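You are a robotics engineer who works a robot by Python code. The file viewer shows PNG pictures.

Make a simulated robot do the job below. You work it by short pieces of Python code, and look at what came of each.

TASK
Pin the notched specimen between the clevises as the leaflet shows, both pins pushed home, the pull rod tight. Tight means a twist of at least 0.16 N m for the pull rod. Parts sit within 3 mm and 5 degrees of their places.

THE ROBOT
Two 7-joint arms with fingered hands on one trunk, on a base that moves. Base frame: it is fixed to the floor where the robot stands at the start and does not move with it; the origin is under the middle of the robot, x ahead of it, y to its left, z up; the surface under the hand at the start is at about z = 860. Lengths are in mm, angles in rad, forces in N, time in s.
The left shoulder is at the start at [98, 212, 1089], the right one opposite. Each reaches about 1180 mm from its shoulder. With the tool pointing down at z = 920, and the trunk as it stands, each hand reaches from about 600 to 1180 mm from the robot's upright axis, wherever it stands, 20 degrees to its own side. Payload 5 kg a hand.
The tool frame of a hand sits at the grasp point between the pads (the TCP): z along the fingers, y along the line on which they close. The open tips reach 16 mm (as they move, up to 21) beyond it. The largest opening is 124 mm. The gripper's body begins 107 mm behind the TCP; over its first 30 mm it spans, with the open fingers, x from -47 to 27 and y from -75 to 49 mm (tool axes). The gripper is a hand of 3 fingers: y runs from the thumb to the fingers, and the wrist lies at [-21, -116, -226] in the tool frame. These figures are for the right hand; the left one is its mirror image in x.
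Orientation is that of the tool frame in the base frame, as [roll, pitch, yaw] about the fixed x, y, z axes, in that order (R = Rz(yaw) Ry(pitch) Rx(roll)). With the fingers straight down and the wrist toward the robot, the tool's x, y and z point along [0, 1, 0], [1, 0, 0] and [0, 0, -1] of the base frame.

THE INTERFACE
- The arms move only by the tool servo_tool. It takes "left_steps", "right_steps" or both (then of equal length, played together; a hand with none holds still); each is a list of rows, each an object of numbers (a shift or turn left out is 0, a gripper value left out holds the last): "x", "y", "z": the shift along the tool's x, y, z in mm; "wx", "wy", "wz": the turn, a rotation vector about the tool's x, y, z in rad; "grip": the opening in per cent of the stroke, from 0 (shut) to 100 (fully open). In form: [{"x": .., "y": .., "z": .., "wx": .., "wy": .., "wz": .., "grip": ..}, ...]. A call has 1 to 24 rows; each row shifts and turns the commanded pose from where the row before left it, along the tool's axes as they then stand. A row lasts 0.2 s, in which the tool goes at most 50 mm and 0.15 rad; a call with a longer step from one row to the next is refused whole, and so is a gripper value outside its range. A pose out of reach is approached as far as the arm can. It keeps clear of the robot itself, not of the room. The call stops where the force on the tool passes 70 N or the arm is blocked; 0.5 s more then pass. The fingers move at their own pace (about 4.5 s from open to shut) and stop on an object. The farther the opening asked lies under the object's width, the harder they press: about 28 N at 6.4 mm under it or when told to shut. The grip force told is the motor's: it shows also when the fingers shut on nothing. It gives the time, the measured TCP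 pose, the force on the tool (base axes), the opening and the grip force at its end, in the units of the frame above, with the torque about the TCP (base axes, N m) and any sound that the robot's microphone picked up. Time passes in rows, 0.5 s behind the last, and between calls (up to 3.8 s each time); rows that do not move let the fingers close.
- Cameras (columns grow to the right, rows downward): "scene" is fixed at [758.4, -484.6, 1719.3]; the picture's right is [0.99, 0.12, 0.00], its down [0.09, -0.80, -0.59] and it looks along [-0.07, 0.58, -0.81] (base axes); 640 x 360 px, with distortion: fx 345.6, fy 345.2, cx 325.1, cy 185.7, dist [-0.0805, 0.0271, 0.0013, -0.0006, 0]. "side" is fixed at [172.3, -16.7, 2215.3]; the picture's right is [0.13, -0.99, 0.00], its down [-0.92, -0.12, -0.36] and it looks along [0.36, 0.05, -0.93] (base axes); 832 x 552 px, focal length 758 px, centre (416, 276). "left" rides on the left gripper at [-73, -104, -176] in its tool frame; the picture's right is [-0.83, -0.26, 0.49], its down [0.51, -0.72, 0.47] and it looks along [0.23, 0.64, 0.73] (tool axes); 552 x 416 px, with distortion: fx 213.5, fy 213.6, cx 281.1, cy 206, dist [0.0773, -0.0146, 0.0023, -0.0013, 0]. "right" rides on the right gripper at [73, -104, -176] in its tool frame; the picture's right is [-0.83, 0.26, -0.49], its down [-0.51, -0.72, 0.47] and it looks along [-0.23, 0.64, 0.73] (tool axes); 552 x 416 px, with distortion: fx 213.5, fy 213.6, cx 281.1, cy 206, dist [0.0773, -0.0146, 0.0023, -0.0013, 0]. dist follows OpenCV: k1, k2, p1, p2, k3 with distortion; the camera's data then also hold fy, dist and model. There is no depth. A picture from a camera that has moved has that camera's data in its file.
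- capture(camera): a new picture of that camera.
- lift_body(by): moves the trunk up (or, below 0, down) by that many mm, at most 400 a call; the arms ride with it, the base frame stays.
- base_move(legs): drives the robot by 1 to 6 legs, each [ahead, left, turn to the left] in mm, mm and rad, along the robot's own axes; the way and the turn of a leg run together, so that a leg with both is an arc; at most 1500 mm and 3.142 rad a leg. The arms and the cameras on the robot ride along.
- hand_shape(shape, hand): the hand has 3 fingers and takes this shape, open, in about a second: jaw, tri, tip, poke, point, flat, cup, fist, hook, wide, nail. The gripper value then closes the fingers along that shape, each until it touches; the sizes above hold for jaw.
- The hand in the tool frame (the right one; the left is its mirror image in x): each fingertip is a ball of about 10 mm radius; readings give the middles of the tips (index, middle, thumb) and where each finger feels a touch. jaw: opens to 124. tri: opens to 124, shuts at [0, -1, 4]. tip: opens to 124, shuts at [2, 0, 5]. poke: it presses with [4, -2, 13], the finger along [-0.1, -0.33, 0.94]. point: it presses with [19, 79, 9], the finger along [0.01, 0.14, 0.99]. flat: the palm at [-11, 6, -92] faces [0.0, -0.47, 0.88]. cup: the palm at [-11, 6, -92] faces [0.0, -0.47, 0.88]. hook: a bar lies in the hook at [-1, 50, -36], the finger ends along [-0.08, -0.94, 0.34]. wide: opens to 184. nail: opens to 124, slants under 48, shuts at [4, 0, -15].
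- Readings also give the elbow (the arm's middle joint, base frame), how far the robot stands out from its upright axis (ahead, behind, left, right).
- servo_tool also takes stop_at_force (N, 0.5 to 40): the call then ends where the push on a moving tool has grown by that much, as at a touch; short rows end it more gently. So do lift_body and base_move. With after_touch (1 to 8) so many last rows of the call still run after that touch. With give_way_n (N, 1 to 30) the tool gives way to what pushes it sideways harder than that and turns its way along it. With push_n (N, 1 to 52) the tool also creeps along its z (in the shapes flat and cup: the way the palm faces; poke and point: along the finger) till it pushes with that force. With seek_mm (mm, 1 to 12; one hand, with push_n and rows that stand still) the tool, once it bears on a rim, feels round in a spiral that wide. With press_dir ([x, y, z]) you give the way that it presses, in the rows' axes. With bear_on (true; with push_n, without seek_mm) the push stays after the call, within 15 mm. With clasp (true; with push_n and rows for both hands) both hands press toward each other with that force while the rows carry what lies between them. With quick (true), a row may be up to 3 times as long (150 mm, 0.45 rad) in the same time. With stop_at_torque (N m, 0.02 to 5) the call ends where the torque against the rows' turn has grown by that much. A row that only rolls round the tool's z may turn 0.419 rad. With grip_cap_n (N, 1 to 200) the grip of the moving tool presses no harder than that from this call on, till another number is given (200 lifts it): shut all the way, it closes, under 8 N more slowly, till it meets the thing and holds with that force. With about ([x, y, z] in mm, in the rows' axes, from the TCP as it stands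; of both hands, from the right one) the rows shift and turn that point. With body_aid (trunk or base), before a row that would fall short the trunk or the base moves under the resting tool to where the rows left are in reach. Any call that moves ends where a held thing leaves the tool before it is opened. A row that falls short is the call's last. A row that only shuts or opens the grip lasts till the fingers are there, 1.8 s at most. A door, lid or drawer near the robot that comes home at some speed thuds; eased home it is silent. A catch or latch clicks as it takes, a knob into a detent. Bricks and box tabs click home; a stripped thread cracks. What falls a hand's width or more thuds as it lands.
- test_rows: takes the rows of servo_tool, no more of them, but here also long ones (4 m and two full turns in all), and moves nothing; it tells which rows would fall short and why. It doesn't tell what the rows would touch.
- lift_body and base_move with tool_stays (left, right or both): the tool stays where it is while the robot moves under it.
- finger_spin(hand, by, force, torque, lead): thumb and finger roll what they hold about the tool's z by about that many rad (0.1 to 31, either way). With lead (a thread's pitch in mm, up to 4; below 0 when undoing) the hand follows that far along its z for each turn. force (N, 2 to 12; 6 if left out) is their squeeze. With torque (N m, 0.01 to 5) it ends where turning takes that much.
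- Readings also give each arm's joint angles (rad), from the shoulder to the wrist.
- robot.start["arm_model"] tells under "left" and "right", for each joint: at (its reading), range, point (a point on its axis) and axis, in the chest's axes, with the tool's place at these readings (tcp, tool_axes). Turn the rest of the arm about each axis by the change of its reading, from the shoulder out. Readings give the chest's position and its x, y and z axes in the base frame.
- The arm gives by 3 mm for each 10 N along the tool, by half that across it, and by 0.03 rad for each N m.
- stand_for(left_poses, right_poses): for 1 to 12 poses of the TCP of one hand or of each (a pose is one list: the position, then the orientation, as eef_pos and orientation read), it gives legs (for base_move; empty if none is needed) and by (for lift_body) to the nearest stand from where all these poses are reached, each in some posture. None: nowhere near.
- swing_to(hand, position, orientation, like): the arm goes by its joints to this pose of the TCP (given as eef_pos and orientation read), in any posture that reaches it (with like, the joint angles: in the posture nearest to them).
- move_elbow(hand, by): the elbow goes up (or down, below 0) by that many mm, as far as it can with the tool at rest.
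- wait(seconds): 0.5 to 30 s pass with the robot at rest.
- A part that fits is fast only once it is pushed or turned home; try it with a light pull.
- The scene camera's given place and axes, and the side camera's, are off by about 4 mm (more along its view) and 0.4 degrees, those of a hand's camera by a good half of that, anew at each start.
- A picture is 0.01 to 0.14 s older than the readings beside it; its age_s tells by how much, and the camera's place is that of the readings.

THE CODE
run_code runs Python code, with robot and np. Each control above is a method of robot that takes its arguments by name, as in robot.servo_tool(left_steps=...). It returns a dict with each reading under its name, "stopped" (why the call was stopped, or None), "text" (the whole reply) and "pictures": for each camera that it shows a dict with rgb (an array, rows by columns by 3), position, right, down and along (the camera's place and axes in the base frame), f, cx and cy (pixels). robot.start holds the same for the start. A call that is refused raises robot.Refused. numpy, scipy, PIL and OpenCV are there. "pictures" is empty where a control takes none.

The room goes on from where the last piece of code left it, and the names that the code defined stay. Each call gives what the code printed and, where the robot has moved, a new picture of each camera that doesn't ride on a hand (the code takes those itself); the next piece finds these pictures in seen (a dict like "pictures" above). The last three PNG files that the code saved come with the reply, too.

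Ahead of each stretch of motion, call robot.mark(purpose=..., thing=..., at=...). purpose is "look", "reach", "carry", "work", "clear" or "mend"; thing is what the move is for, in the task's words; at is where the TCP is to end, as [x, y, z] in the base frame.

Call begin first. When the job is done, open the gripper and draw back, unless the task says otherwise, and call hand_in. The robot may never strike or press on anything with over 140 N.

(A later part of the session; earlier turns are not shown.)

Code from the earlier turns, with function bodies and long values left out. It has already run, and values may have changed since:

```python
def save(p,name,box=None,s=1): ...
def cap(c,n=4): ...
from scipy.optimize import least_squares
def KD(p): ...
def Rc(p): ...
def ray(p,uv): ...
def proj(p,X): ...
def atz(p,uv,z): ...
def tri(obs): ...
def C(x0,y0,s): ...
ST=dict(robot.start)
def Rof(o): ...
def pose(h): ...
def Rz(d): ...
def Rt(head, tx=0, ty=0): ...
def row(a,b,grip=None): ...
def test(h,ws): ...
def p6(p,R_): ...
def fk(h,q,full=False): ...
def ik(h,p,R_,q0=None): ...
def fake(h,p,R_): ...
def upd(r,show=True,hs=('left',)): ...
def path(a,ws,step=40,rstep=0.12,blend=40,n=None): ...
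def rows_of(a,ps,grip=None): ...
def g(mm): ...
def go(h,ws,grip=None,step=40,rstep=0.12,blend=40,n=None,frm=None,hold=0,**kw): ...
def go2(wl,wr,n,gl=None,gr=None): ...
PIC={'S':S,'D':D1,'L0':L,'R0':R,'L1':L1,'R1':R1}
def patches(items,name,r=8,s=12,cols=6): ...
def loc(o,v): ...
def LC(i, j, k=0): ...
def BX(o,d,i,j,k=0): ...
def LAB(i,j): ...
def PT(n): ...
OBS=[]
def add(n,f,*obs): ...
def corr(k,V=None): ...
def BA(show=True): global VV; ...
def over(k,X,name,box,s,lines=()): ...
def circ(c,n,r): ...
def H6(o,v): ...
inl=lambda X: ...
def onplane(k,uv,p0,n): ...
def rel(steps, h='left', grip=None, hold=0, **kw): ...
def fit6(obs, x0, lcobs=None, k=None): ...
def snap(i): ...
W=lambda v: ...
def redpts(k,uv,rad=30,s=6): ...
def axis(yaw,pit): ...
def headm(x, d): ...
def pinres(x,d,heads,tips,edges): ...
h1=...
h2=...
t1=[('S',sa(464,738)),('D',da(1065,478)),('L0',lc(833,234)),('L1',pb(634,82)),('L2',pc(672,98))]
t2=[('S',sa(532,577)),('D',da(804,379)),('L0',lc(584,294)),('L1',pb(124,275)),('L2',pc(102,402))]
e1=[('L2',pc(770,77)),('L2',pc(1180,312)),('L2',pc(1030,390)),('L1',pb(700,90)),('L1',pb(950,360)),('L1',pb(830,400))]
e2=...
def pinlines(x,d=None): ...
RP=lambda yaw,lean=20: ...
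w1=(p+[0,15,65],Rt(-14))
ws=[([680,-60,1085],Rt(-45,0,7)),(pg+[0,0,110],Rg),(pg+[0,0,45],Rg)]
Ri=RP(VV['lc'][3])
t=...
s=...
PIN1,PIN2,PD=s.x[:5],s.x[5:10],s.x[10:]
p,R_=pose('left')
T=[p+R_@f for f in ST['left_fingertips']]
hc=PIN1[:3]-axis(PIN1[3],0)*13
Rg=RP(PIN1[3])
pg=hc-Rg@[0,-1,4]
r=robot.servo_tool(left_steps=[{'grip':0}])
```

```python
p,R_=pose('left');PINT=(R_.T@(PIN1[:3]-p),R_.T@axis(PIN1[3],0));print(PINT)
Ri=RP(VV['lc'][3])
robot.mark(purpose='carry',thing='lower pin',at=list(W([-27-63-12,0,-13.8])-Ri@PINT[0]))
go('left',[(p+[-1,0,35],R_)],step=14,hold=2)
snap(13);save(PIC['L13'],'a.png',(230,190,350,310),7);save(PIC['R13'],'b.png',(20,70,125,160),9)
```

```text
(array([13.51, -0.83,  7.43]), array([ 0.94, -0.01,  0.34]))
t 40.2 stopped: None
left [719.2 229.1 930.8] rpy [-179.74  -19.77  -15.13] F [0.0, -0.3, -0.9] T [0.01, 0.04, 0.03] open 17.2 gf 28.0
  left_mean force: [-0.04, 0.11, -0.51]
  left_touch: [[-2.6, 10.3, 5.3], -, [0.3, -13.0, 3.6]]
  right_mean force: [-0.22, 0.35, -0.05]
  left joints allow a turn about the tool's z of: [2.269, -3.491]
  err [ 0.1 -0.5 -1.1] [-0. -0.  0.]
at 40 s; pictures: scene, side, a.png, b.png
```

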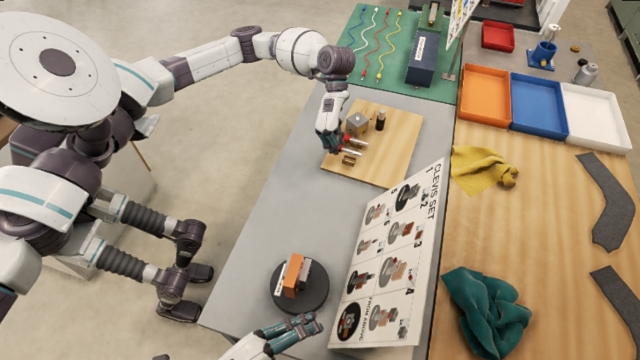

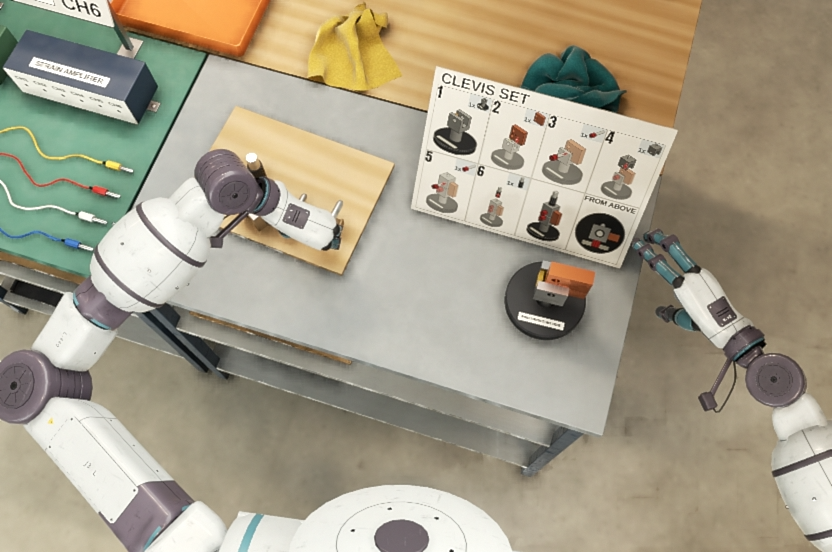

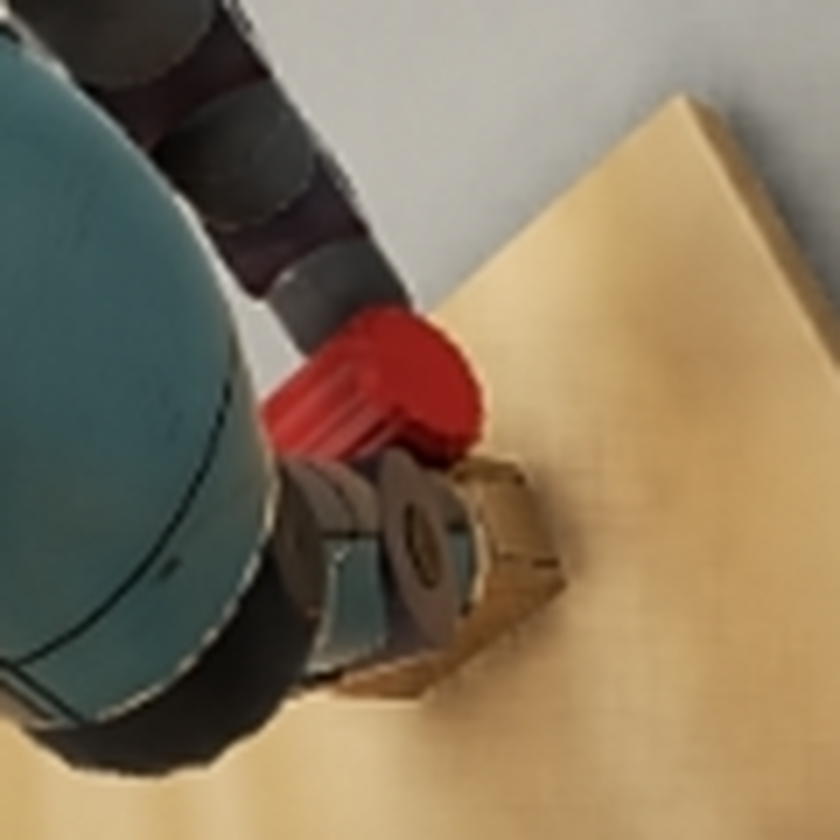

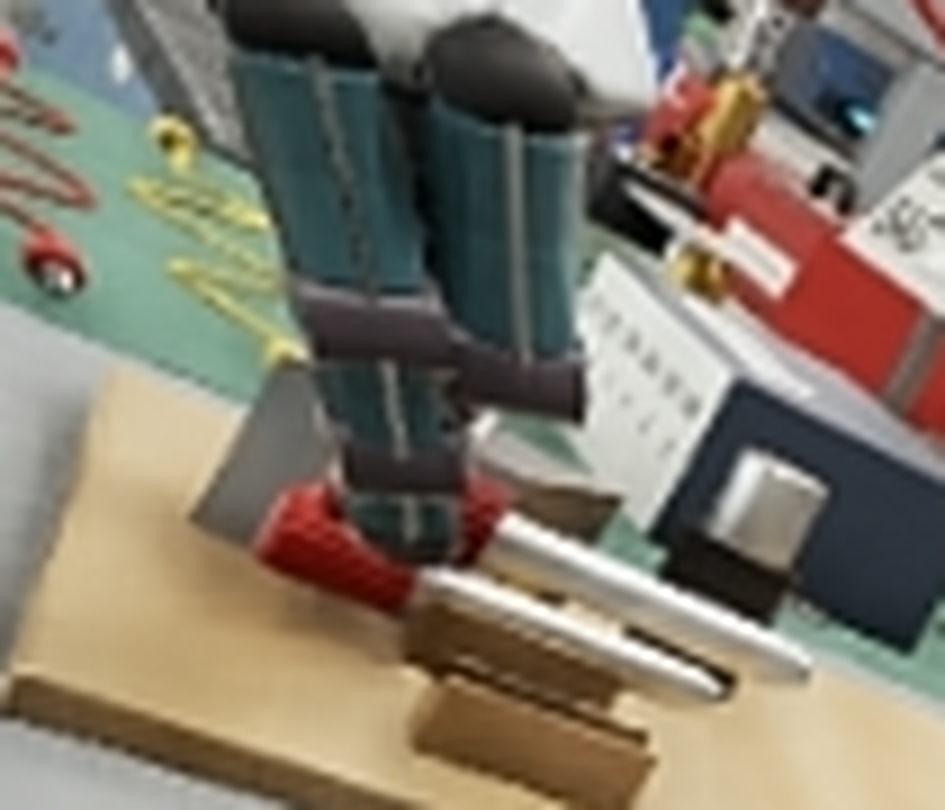

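```python
pre=W([-27-63-12,0,-13.8])-Ri@PINT[0]
go('left',[(pre+Rz(VV['lc'][3])@[-5,90,0],Ri),(pre,Ri)],step=36,blend=70,hold=1)
def snap(i):
    PIC[f'L{i}']=cap('left');PIC[f'S{i}']=cap('scene',6);PIC[f'D{i}']=cap('side',6)
    q=cap('right');PIC[f'R{i}']={**PIC['R2'],'rgb':q['rgb']};VV[f'nR{i}']=VV['nR2']
snap(14)
def pinnow():
    p,R_=pose('left');a=R_@PINT[1];return np.r_[p+R_@PINT[0],np.degrees(np.arctan2(a[1],a[0])),np.degrees(np.arcsin(a[2]))]
ex=Rz(VV['lc'][3])[:,0];HL=[circ(W([-27,0,-13.8]),ex,7.5)]
x=pinnow();print(x,inl(x[:3]))
over('R14',[],'a.png',(0,100,170,220),7,pinlines(x)+HL);over('S14',[],'b.png',(225,235,315,305),12,pinlines(x)+HL);over('D14',[],'c.png',(505,265,595,365),10,pinlines(x)+HL)
```

```text
t 43.6 stopped: None
left [ 551.1 -178.4  981.5] rpy [179.97 -20.34  -7.1 ] F [-0.2, -0.1, -0.4] T [0.0, -0.01, 0.02] open 17.2 gf 28.4
  left_touch: [[-1.7, 9.7, 5.3], -, [-0.4, -13.0, 2.7]]
  left joints allow a turn about the tool's z of: [3.316, -2.618]
  err [0.72 1.26 1.95] [-0.07 -0.33  0.01]
[ 566.34 -179.47  979.23   -6.78    0.57] [-101.42    1.35  -11.76]
at 44 s; pictures: scene, side, a.png, b.png, c.png
```

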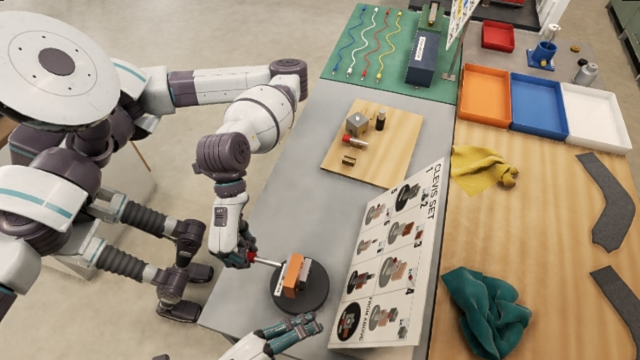

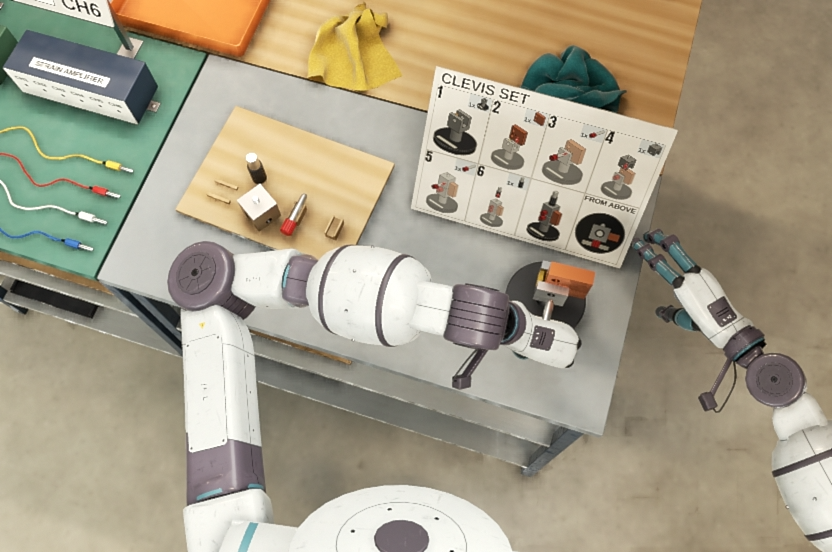

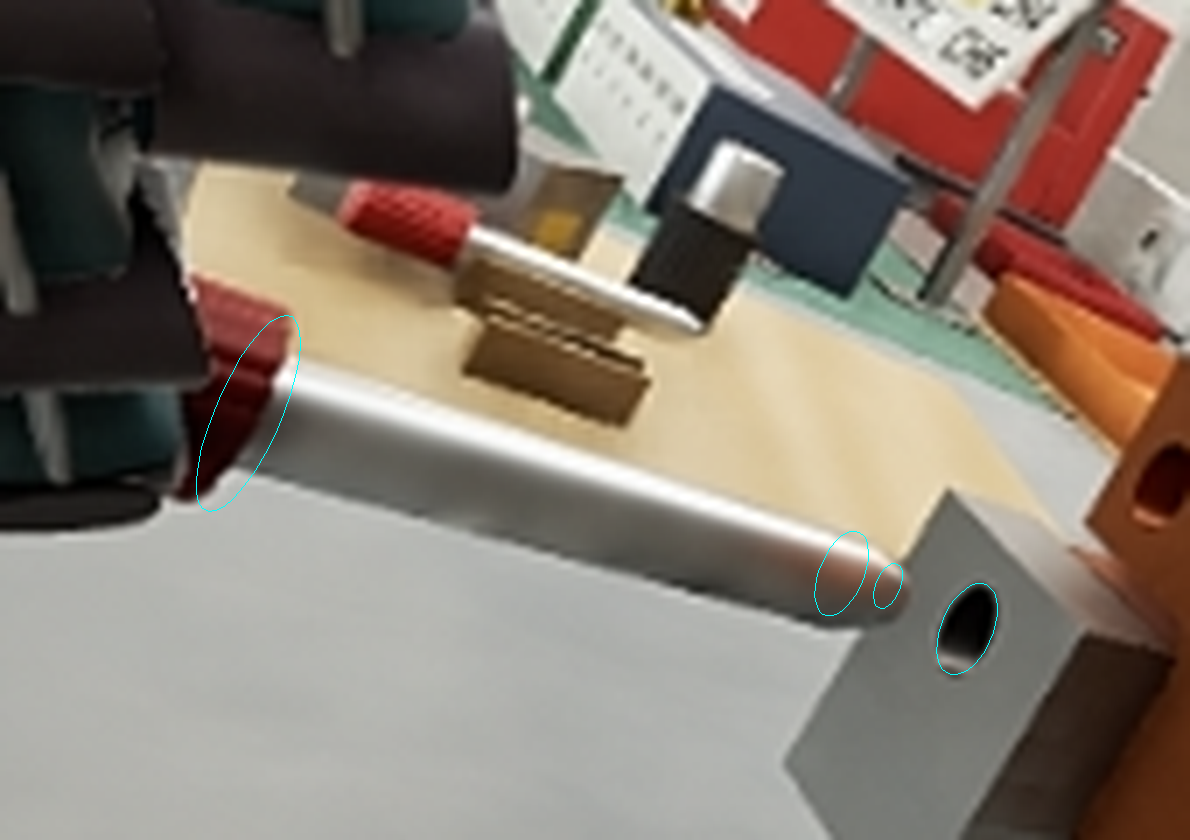

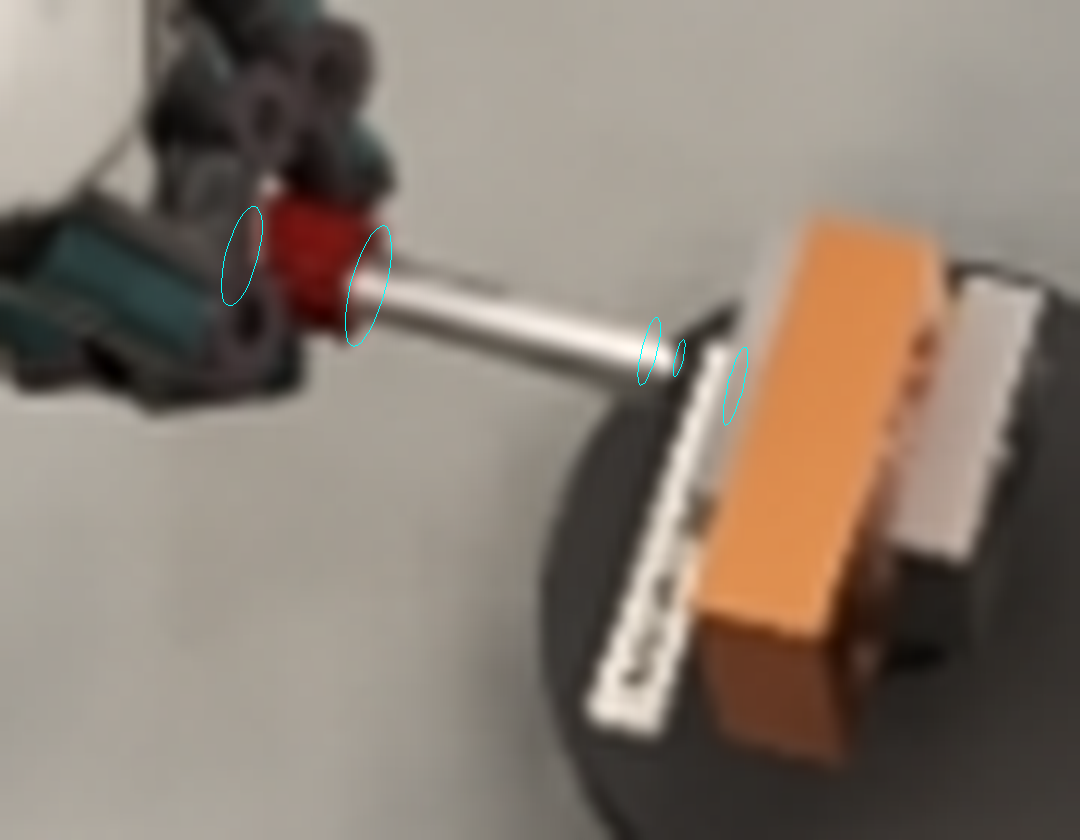

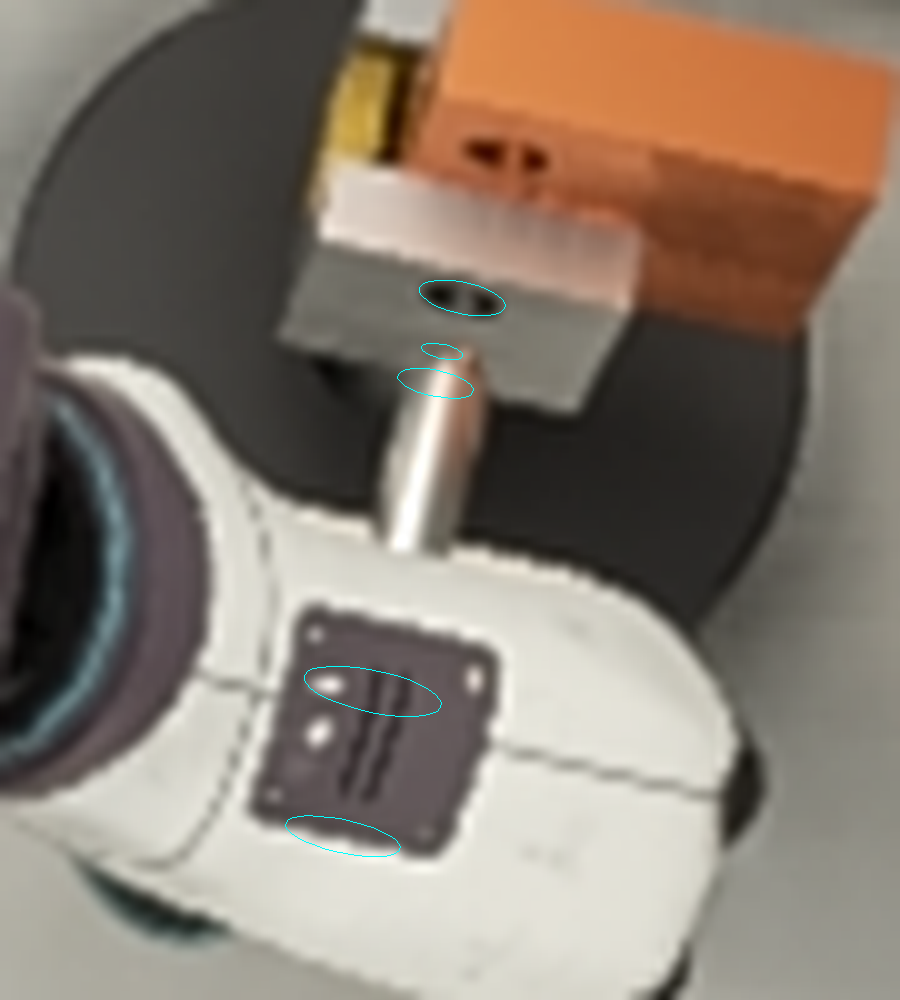

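```python
ra=C(0,100,7);s_=C(225,235,12);d_=C(505,265,10)
def fitpin(edges,tips,x0):
    def f(x):
        d=PD.copy();d[2]=x[5]
        return np.r_[pinres(x[:5],d,[],tips,edges),(x[:3]-x0[:3])/6]
    s=least_squares(f,np.r_[x0,7]);x=s.x;a=axis(x[3],x[4])
    print('shoulder',inl(x[:3]),'tip',inl(x[:3]+a*63),'yaw',x[3]-VV['lc'][3],'pitch',x[4],'r',x[5],'res',s.fun);return x[:5]
E=[('R14',ra(*u)) for u in [(310,357),(580,445),(860,533),(240,473),(520,547),(820,628)]]+[('S14',s_(*u)) for u in [(400,253),(500,282),(375,320),(590,385)]]+[('D14',d_(*u)) for u in [(408,388),(490,398),(381,490),(468,510)]]
xf=fitpin(E,[('R14',ra(897,597)),('S14',s_(678,372)),('D14',d_(456,352))],x)
```

```text
shoulder [-100.93    1.75  -11.15] tip [-38.01  -1.27 -11.38] yaw -2.747275686577173 pitch -0.2066795930669463 r 7.148538404370636 res [ 0.07 -0.02 -0.12  0.13  0.34  0.19  0.16 -0.03  0.2   0.28  0.2   0.3  -0.13 -0.04 -0.72 -0.56 -0.19 -0.22 -0.22  0.98  0.09  0.06  0.1 ]
at 44 s; pictures: none, as the robot has not moved
```

```python
robot.mark(purpose='work',thing='lower pin',at=list(W([-27,0,-13.8])-Ri@PINT[0]))
rel([(2,-1.4,-1.7,0,0,1.7),(3,-.7,-.8,0,0,.85),(3,0,0),(3,0,0),(3,0,0),(3,0,0),(3,0,0),(4,0,0),(4,0,0),(4,0,0),(4,0,0),(4,0,0),(4,0,0),(4,0,0),(4,0,0),(4,0,0),(4,0,0),(4,0,0),(3,0,0),(3,0,0),(2,0,0),(2,0,0),(2,0,0)],stop_at_force=6)
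snap(15);save(PIC['R15'],'a.png',(30,100,200,230),7);save(PIC['S15'],'b.png',(235,235,325,305),12);save(PIC['L15'],'c.png',(220,170,380,330),6)
```

```text
t 48.6 stopped: None
left [ 625.5 -191.1  979.9] rpy [179.85 -20.28  -4.76] F [-1.2, 0.6, -0.2] T [-0.01, -0.02, 0.01] open 17.2 gf 28.6
  left_touch: [[-1.5, 10.1, 5.2], -, [-1.2, -13.7, 3.7]]
  left joints allow a turn about the tool's z of: [3.142, -2.793]
  local [-41.27  -2.85 -11.08] moved [75.4  -3.37 -1.6 ] Floc [-1.27  0.45 -0.2 ]
at 49 s; pictures: scene, side, a.png, b.png, c.png
```

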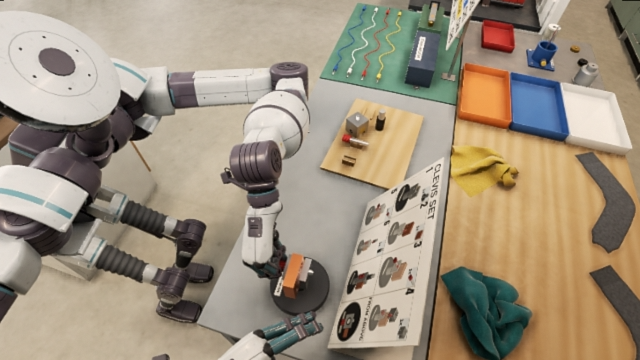

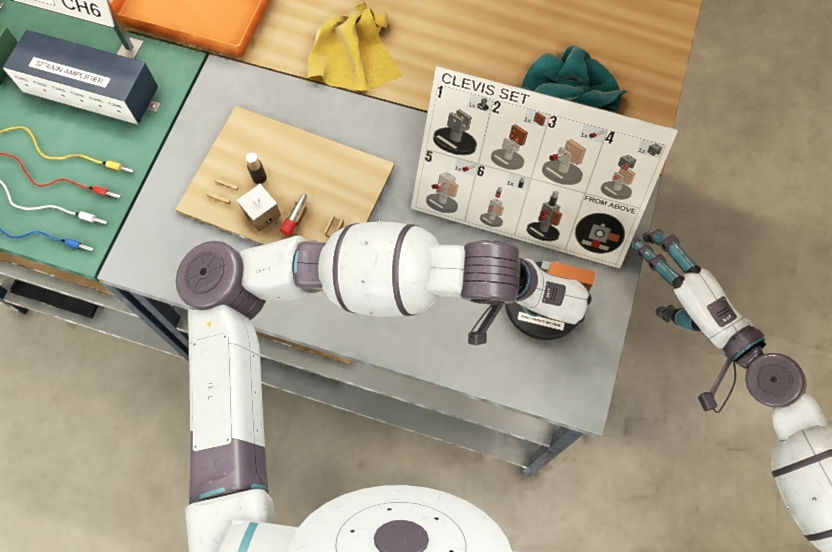

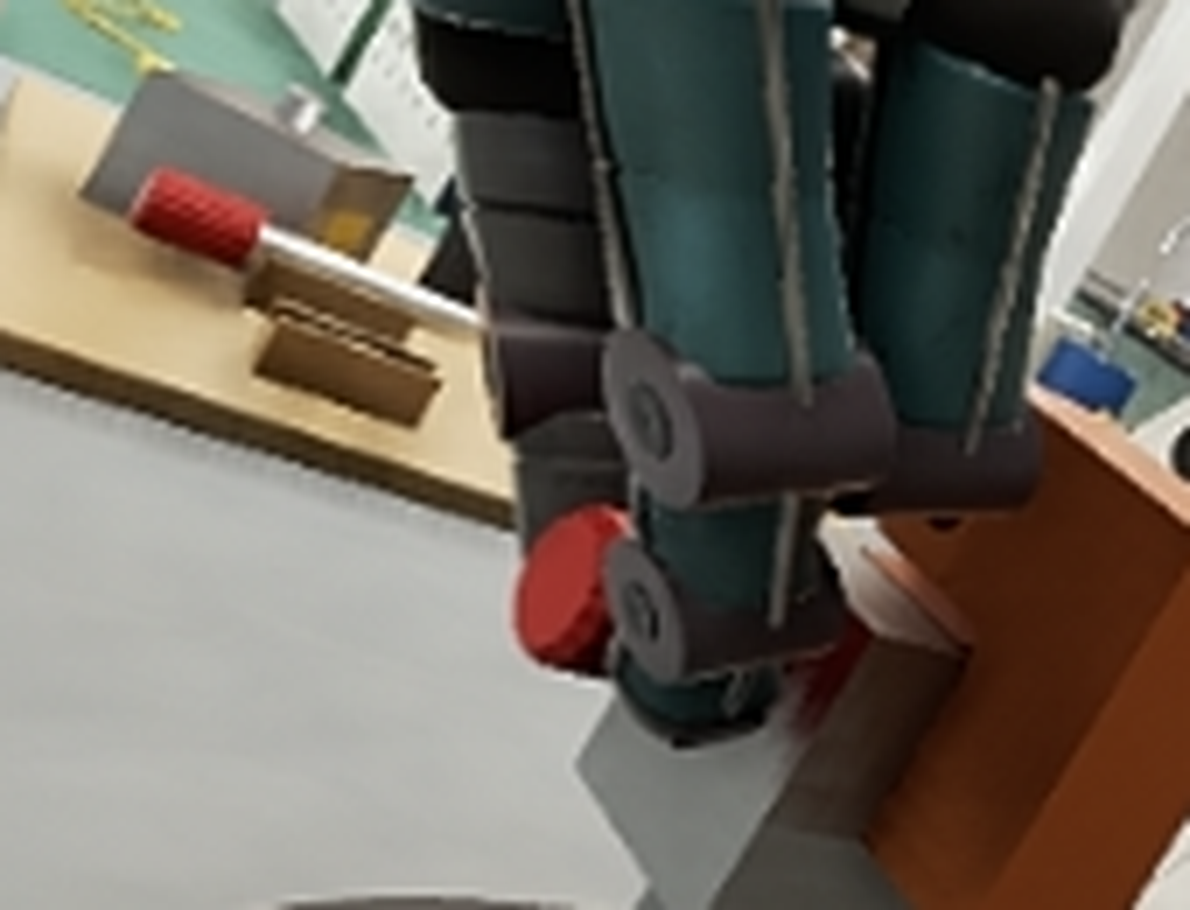

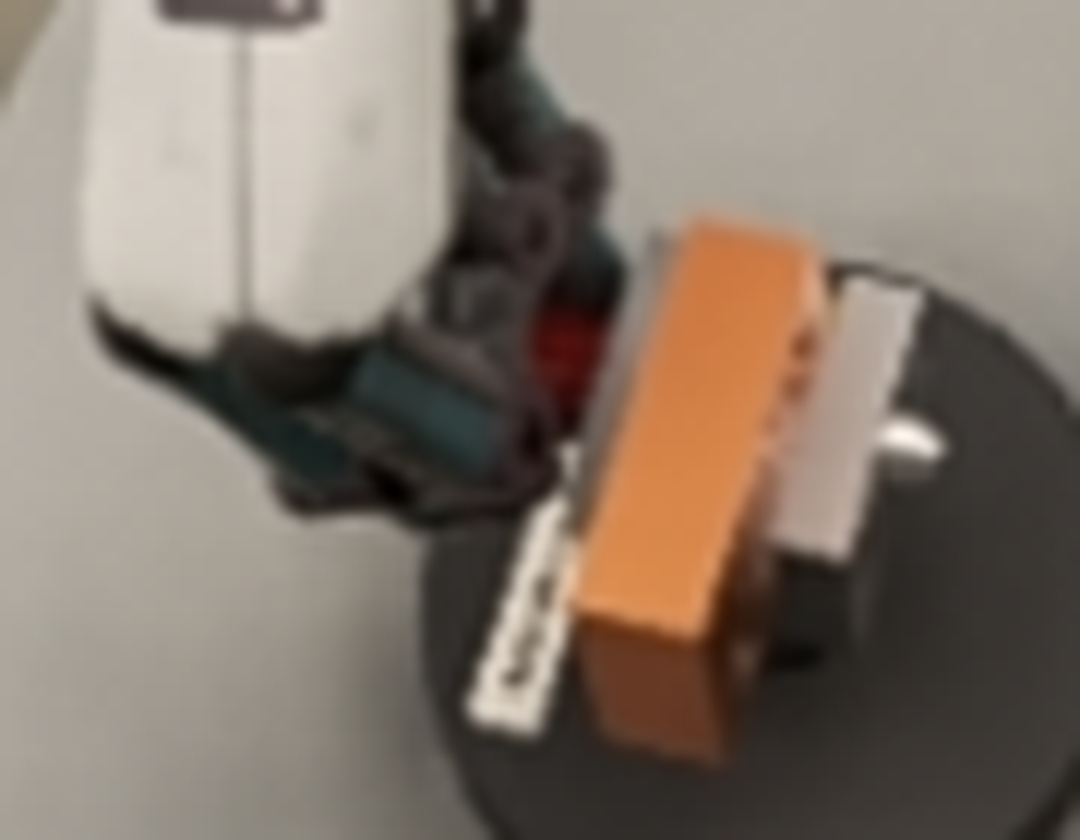

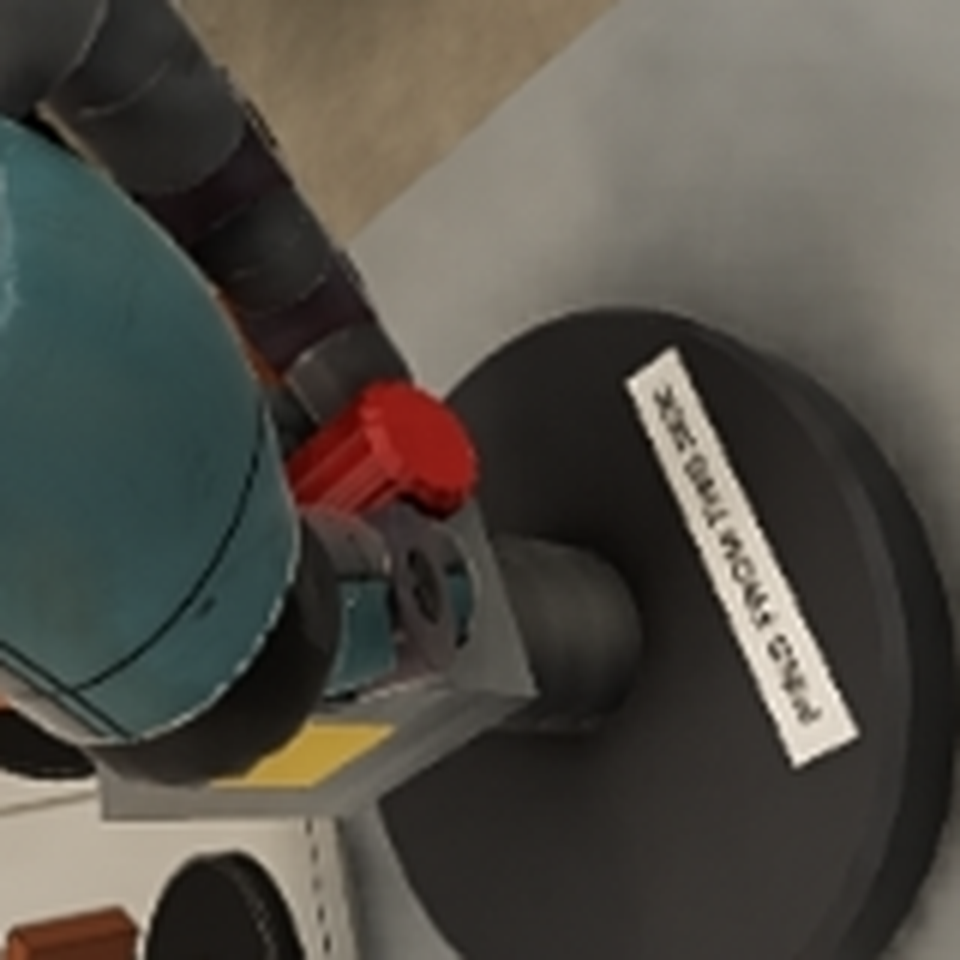

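```python
rel([(.7,0,0)]*8,stop_at_force=5)
upd(robot.wait(seconds=.5))
snap(16);HOME=np.r_[W([-27,0,-14]),VV['lc'][3],0]
over('R16',[],'a.png',(80,140,180,220),10,pinlines(HOME));over('S16',[],'b.png',(265,245,325,305),14,pinlines(HOME))
```

```text
t 50.2 stopped: stopped in row 5 (left hand): the force on the tool changed by as much as was asked; the commanded pose now lies on the row's line, as far along as the tool got
left [ 625.6 -191.2  980.1] rpy [179.85 -20.28  -4.76] F [-1.8, 0.8, -0.5] T [0.03, -0.01, -0.05] open 17.5 gf 28.0
  left_touch: [[-2.0, 9.8, 5.0], -, [-1.0, -13.2, 3.5]]
  left joints allow a turn about the tool's z of: [3.142, -2.793]
  stopped in row 5 (left hand): the force on the tool changed by as much as was asked; the commanded pose now lies on the row's line, as far along as the tool got
  local [-41.16  -2.93 -10.88] moved [ 0.11 -0.09  0.2 ] Floc [-1.89  0.57 -0.5 ]
t 50.7 stopped: None
left [ 625.7 -191.2  980.1] rpy [179.85 -20.28  -4.76] F [-3.0, 0.5, -1.5] T [-0.01, 0.0, -0.03] open 17.5 gf 27.9
  left_mean force: [-2.74, 0.5, -0.37]
  left_touch: [[-2.3, 10.3, 5.3], -, [-0.2, -13.0, 3.5]]
  right_mean force: [0.12, 0.2, -0.07]
at 51 s; pictures: scene, side, a.png, b.png
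```

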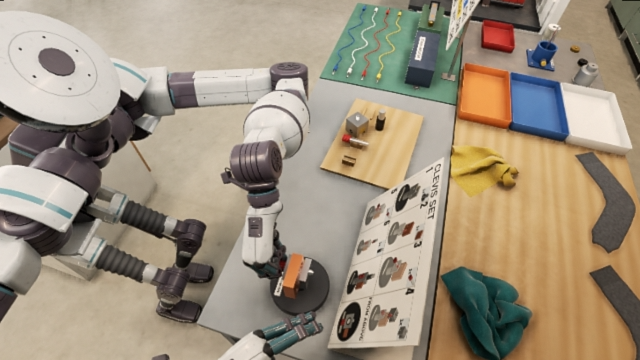

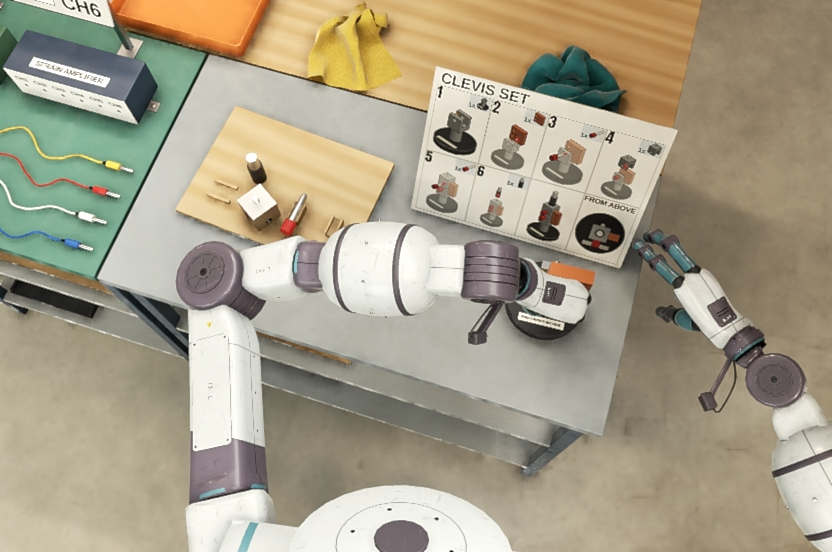

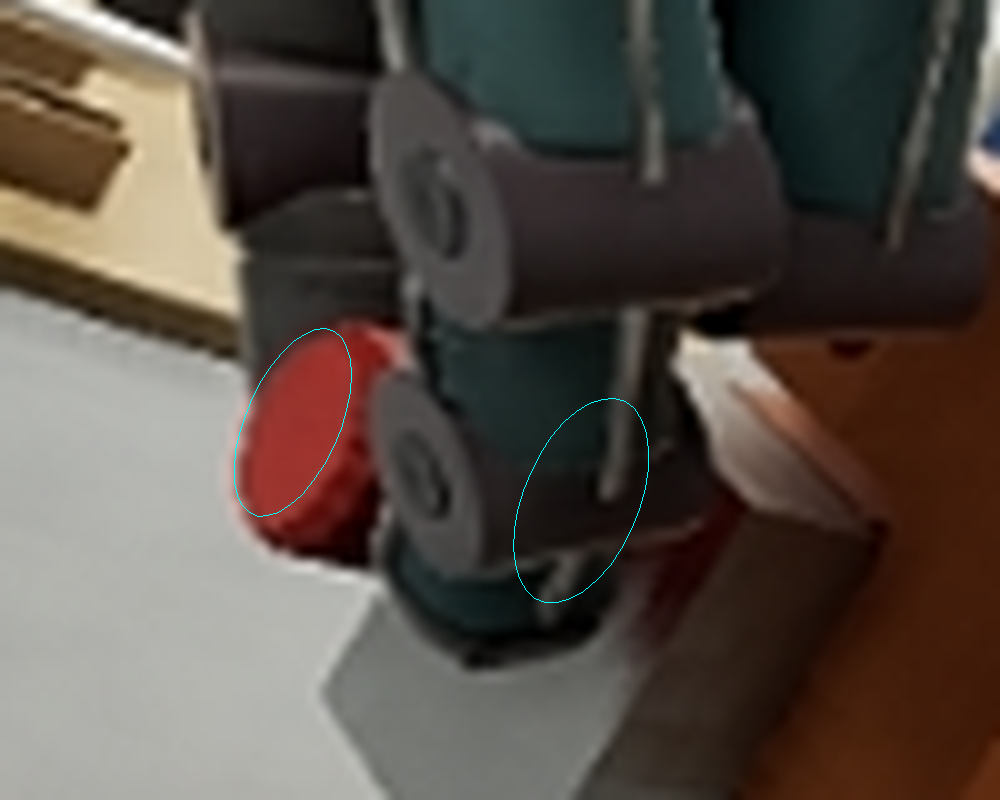

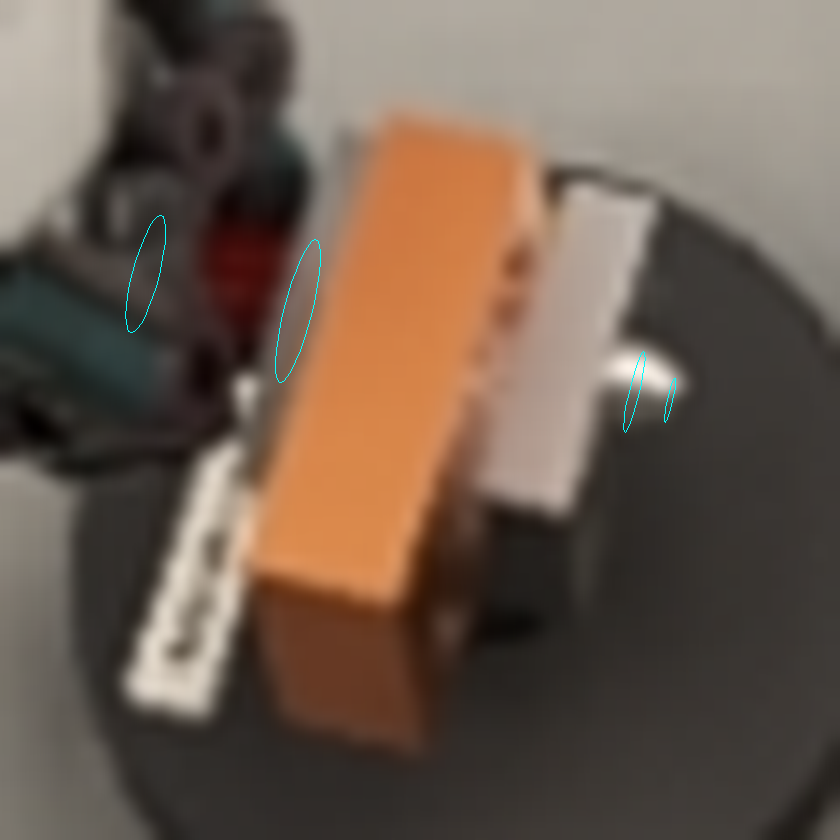

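```python
p,R_=pose('left');Q=Rz(VV['lc'][3])
robot.mark(purpose='clear',thing='lower pin',at=list(p+Q@[-25,30,85]))
upd(robot.servo_tool(left_steps=[{'grip':g(40)}]))
uc=VV['uc'];Ru=Rt(uc[3]-180);pu=np.array([uc[0],uc[1],uc[2]-9])-Ru@[2,-1.5,0]
w0=[(p+Q@[-12,0,35],R_),(p+Q@[-25,30,85],RP(VV['lc'][3]-2,16))]
ws=[(pu+[-20,-60,130],Rt(uc[3]-176)),(pu+[0,0,55],Ru)]
t=test('left',w0+ws+[(pu,Ru),(pu+[0,0,150],Ru),(W([0,60,130]),Rt(-15)),(W([0,0,50]),Rt(-7))])
if 'every row' in t['text']:
    go('left',w0,step=28,blend=25)
    robot.mark(purpose='reach',thing='upper clevis',at=list(pu))
    upd(robot.hand_shape(shape='jaw',hand='left'))
    go('left',ws,grip=g(72),step=40,blend=60,hold=1);print(ST['left_fingertips'],ST['left_joint angles'])
    snap(17);over('L17',[BX('uc','ud',i,j,k)(VV) for i in(-1,1) for j in(-1,1) for k in (0,1)],'a.png',(230,170,410,350),6);over('R17',[],'b.png',(80,120,220,230),8,pinlines(HOME))
```

```text
t 52.2 stopped: None
left [ 625.4 -189.9  978.9] rpy [179.85 -20.28  -4.64] F [-0.1, 1.0, -0.8] T [-0.02, -0.04, -0.03] open 41.4 gf 0.1
  left_mean force: [-1.15, 0.26, 0.12]
  right_mean force: [0.06, -0.02, -0.16]
  left joints allow a turn about the tool's z of: [3.142, -2.793]
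every row is in reach
left fingertips at the last pose, as now bent (base frame): [[698.0, -199.0, 1035.0], [665.0, -181.0, 1099.0], [638.0, -190.0, 1038.0]]
t 53.8 stopped: None
left [ 606.7 -160.5 1065.7] rpy [179.85 -15.87  -8.94] F [-0.6, -0.3, 0.3] T [0.02, 0.01, -0.02] open 41.1 gf 0.1
  left joints allow a turn about the tool's z of: [2.793, -2.967]
  err [ 2.08 -2.17  0.6 ] [-0.12  0.15  0.15]
t 54.7 stopped: None
left [ 606.6 -160.5 1065.4] rpy [179.97 -15.87  -9.  ] F [0.3, 0.3, 0.3] T [0.02, -0.01, 0.03] open 114.3 gf 0.0
t 58.4 stopped: None
left [767.6 370.9 975.1] rpy [-179.85    0.11  -42.51] F [-0.1, 0.1, 0.6] T [0.01, 0.01, 0.03] open 72.6 gf 0.1
  left joints allow a turn about the tool's z of: [1.047, -4.887]
  err [-2.62  2.03  0.41] [ 0.19 -0.02 -0.05]
[[-7.8, 45.1, 5.4], [14.8, 46.3, 4.4], [-0.2, -46.7, 3.9]] [2.286, 0.85, -1.468, 1.176, 2.196, -1.962, -1.798]
at 58 s; pictures: scene, side, a.png, b.png
```

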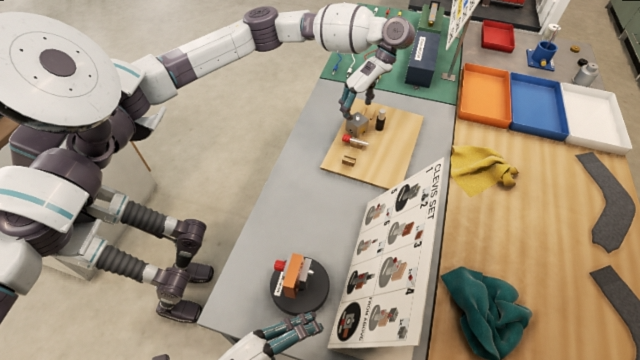

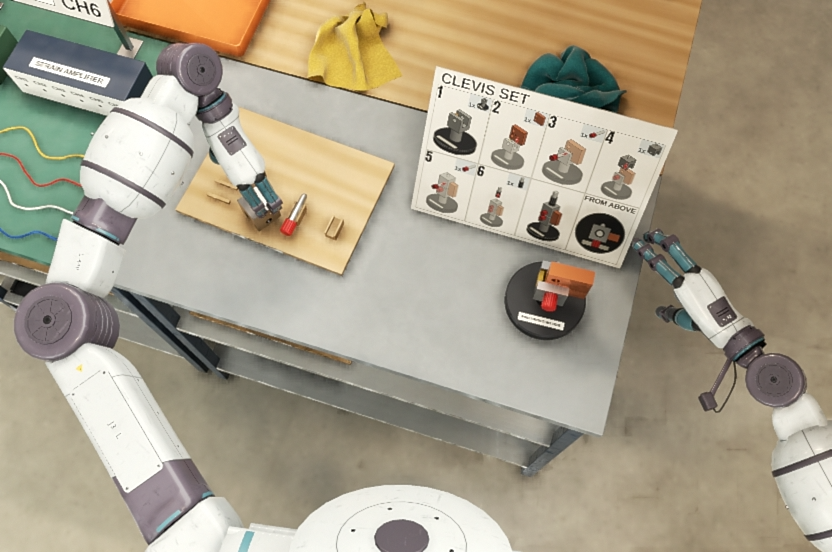

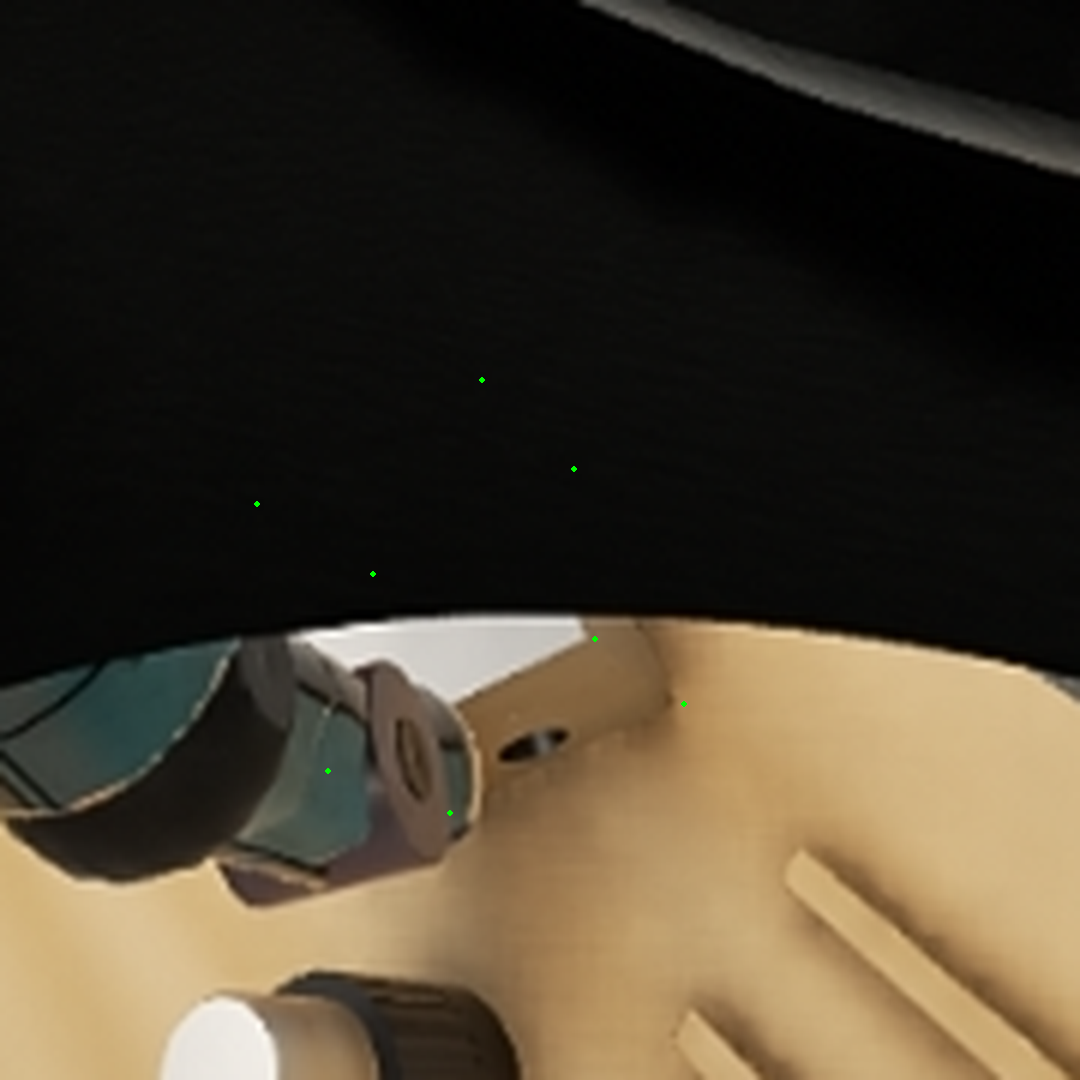

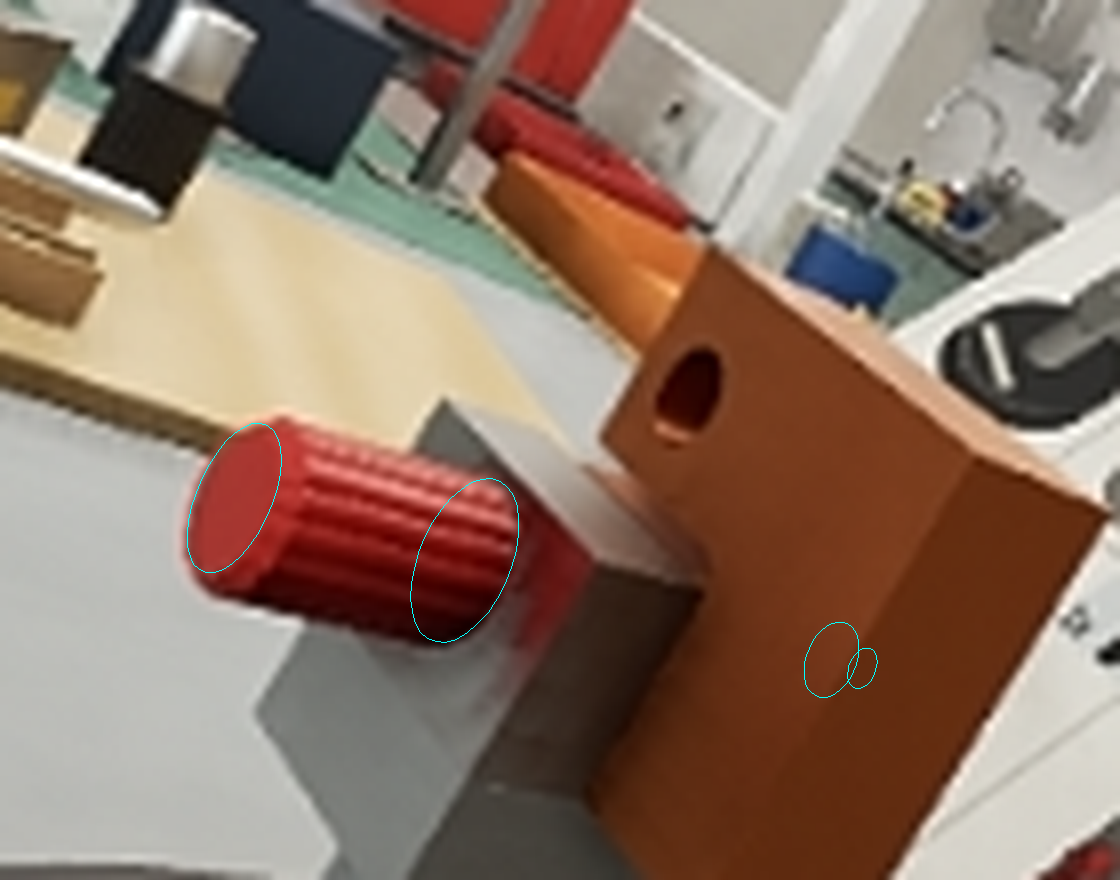

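```python
pu=np.array([uc[0],uc[1],uc[2]-9])-Ru@[1,-1,0]
go('left',[(pu,Ru)],step=18,hold=1)
if not ST['stopped'] and np.linalg.norm(ST['left_wrist_force'])<3:
    upd(robot.servo_tool(left_steps=[{'grip':0}]));print(ST['left_fingertips'])
snap(18);save(PIC['L18'],'a.png',s=2);save(PIC['S18'],'b.png',(325,85,405,165),12)
```

```text
t 59.9 stopped: None
left [771.7 367.  920.6] rpy [-179.79    0.23  -42.4 ] F [-0.5, 0.1, 1.1] T [0.03, 0.0, 0.01] open 72.6 gf 0.1
  left joints allow a turn about the tool's z of: [1.047, -4.712]
  err [ 0.4  -1.56  0.91] [0.31 0.03 0.06]
t 61.6 stopped: None
left [771.8 367.4 920.6] rpy [-179.85    0.23  -42.51] F [-0.8, 0.3, -0.2] T [0.03, 0.01, -0.07] open 47.3 gf 28.5
  left_mean force: [0.06, -0.12, -0.06]
  left_touch: [[-7.8, 27.2, 4.3], [16.2, 27.2, 4.0], [0.4, -26.6, 3.3]]
  right_mean force: [0.02, 0.03, -0.07]
  left joints allow a turn about the tool's z of: [1.047, -4.712]
[[-8.1, 32.0, 4.6], [15.8, 34.1, 4.2], [0.1, -35.0, 2.8]]
at 62 s; pictures: scene, side, a.png, b.png
```

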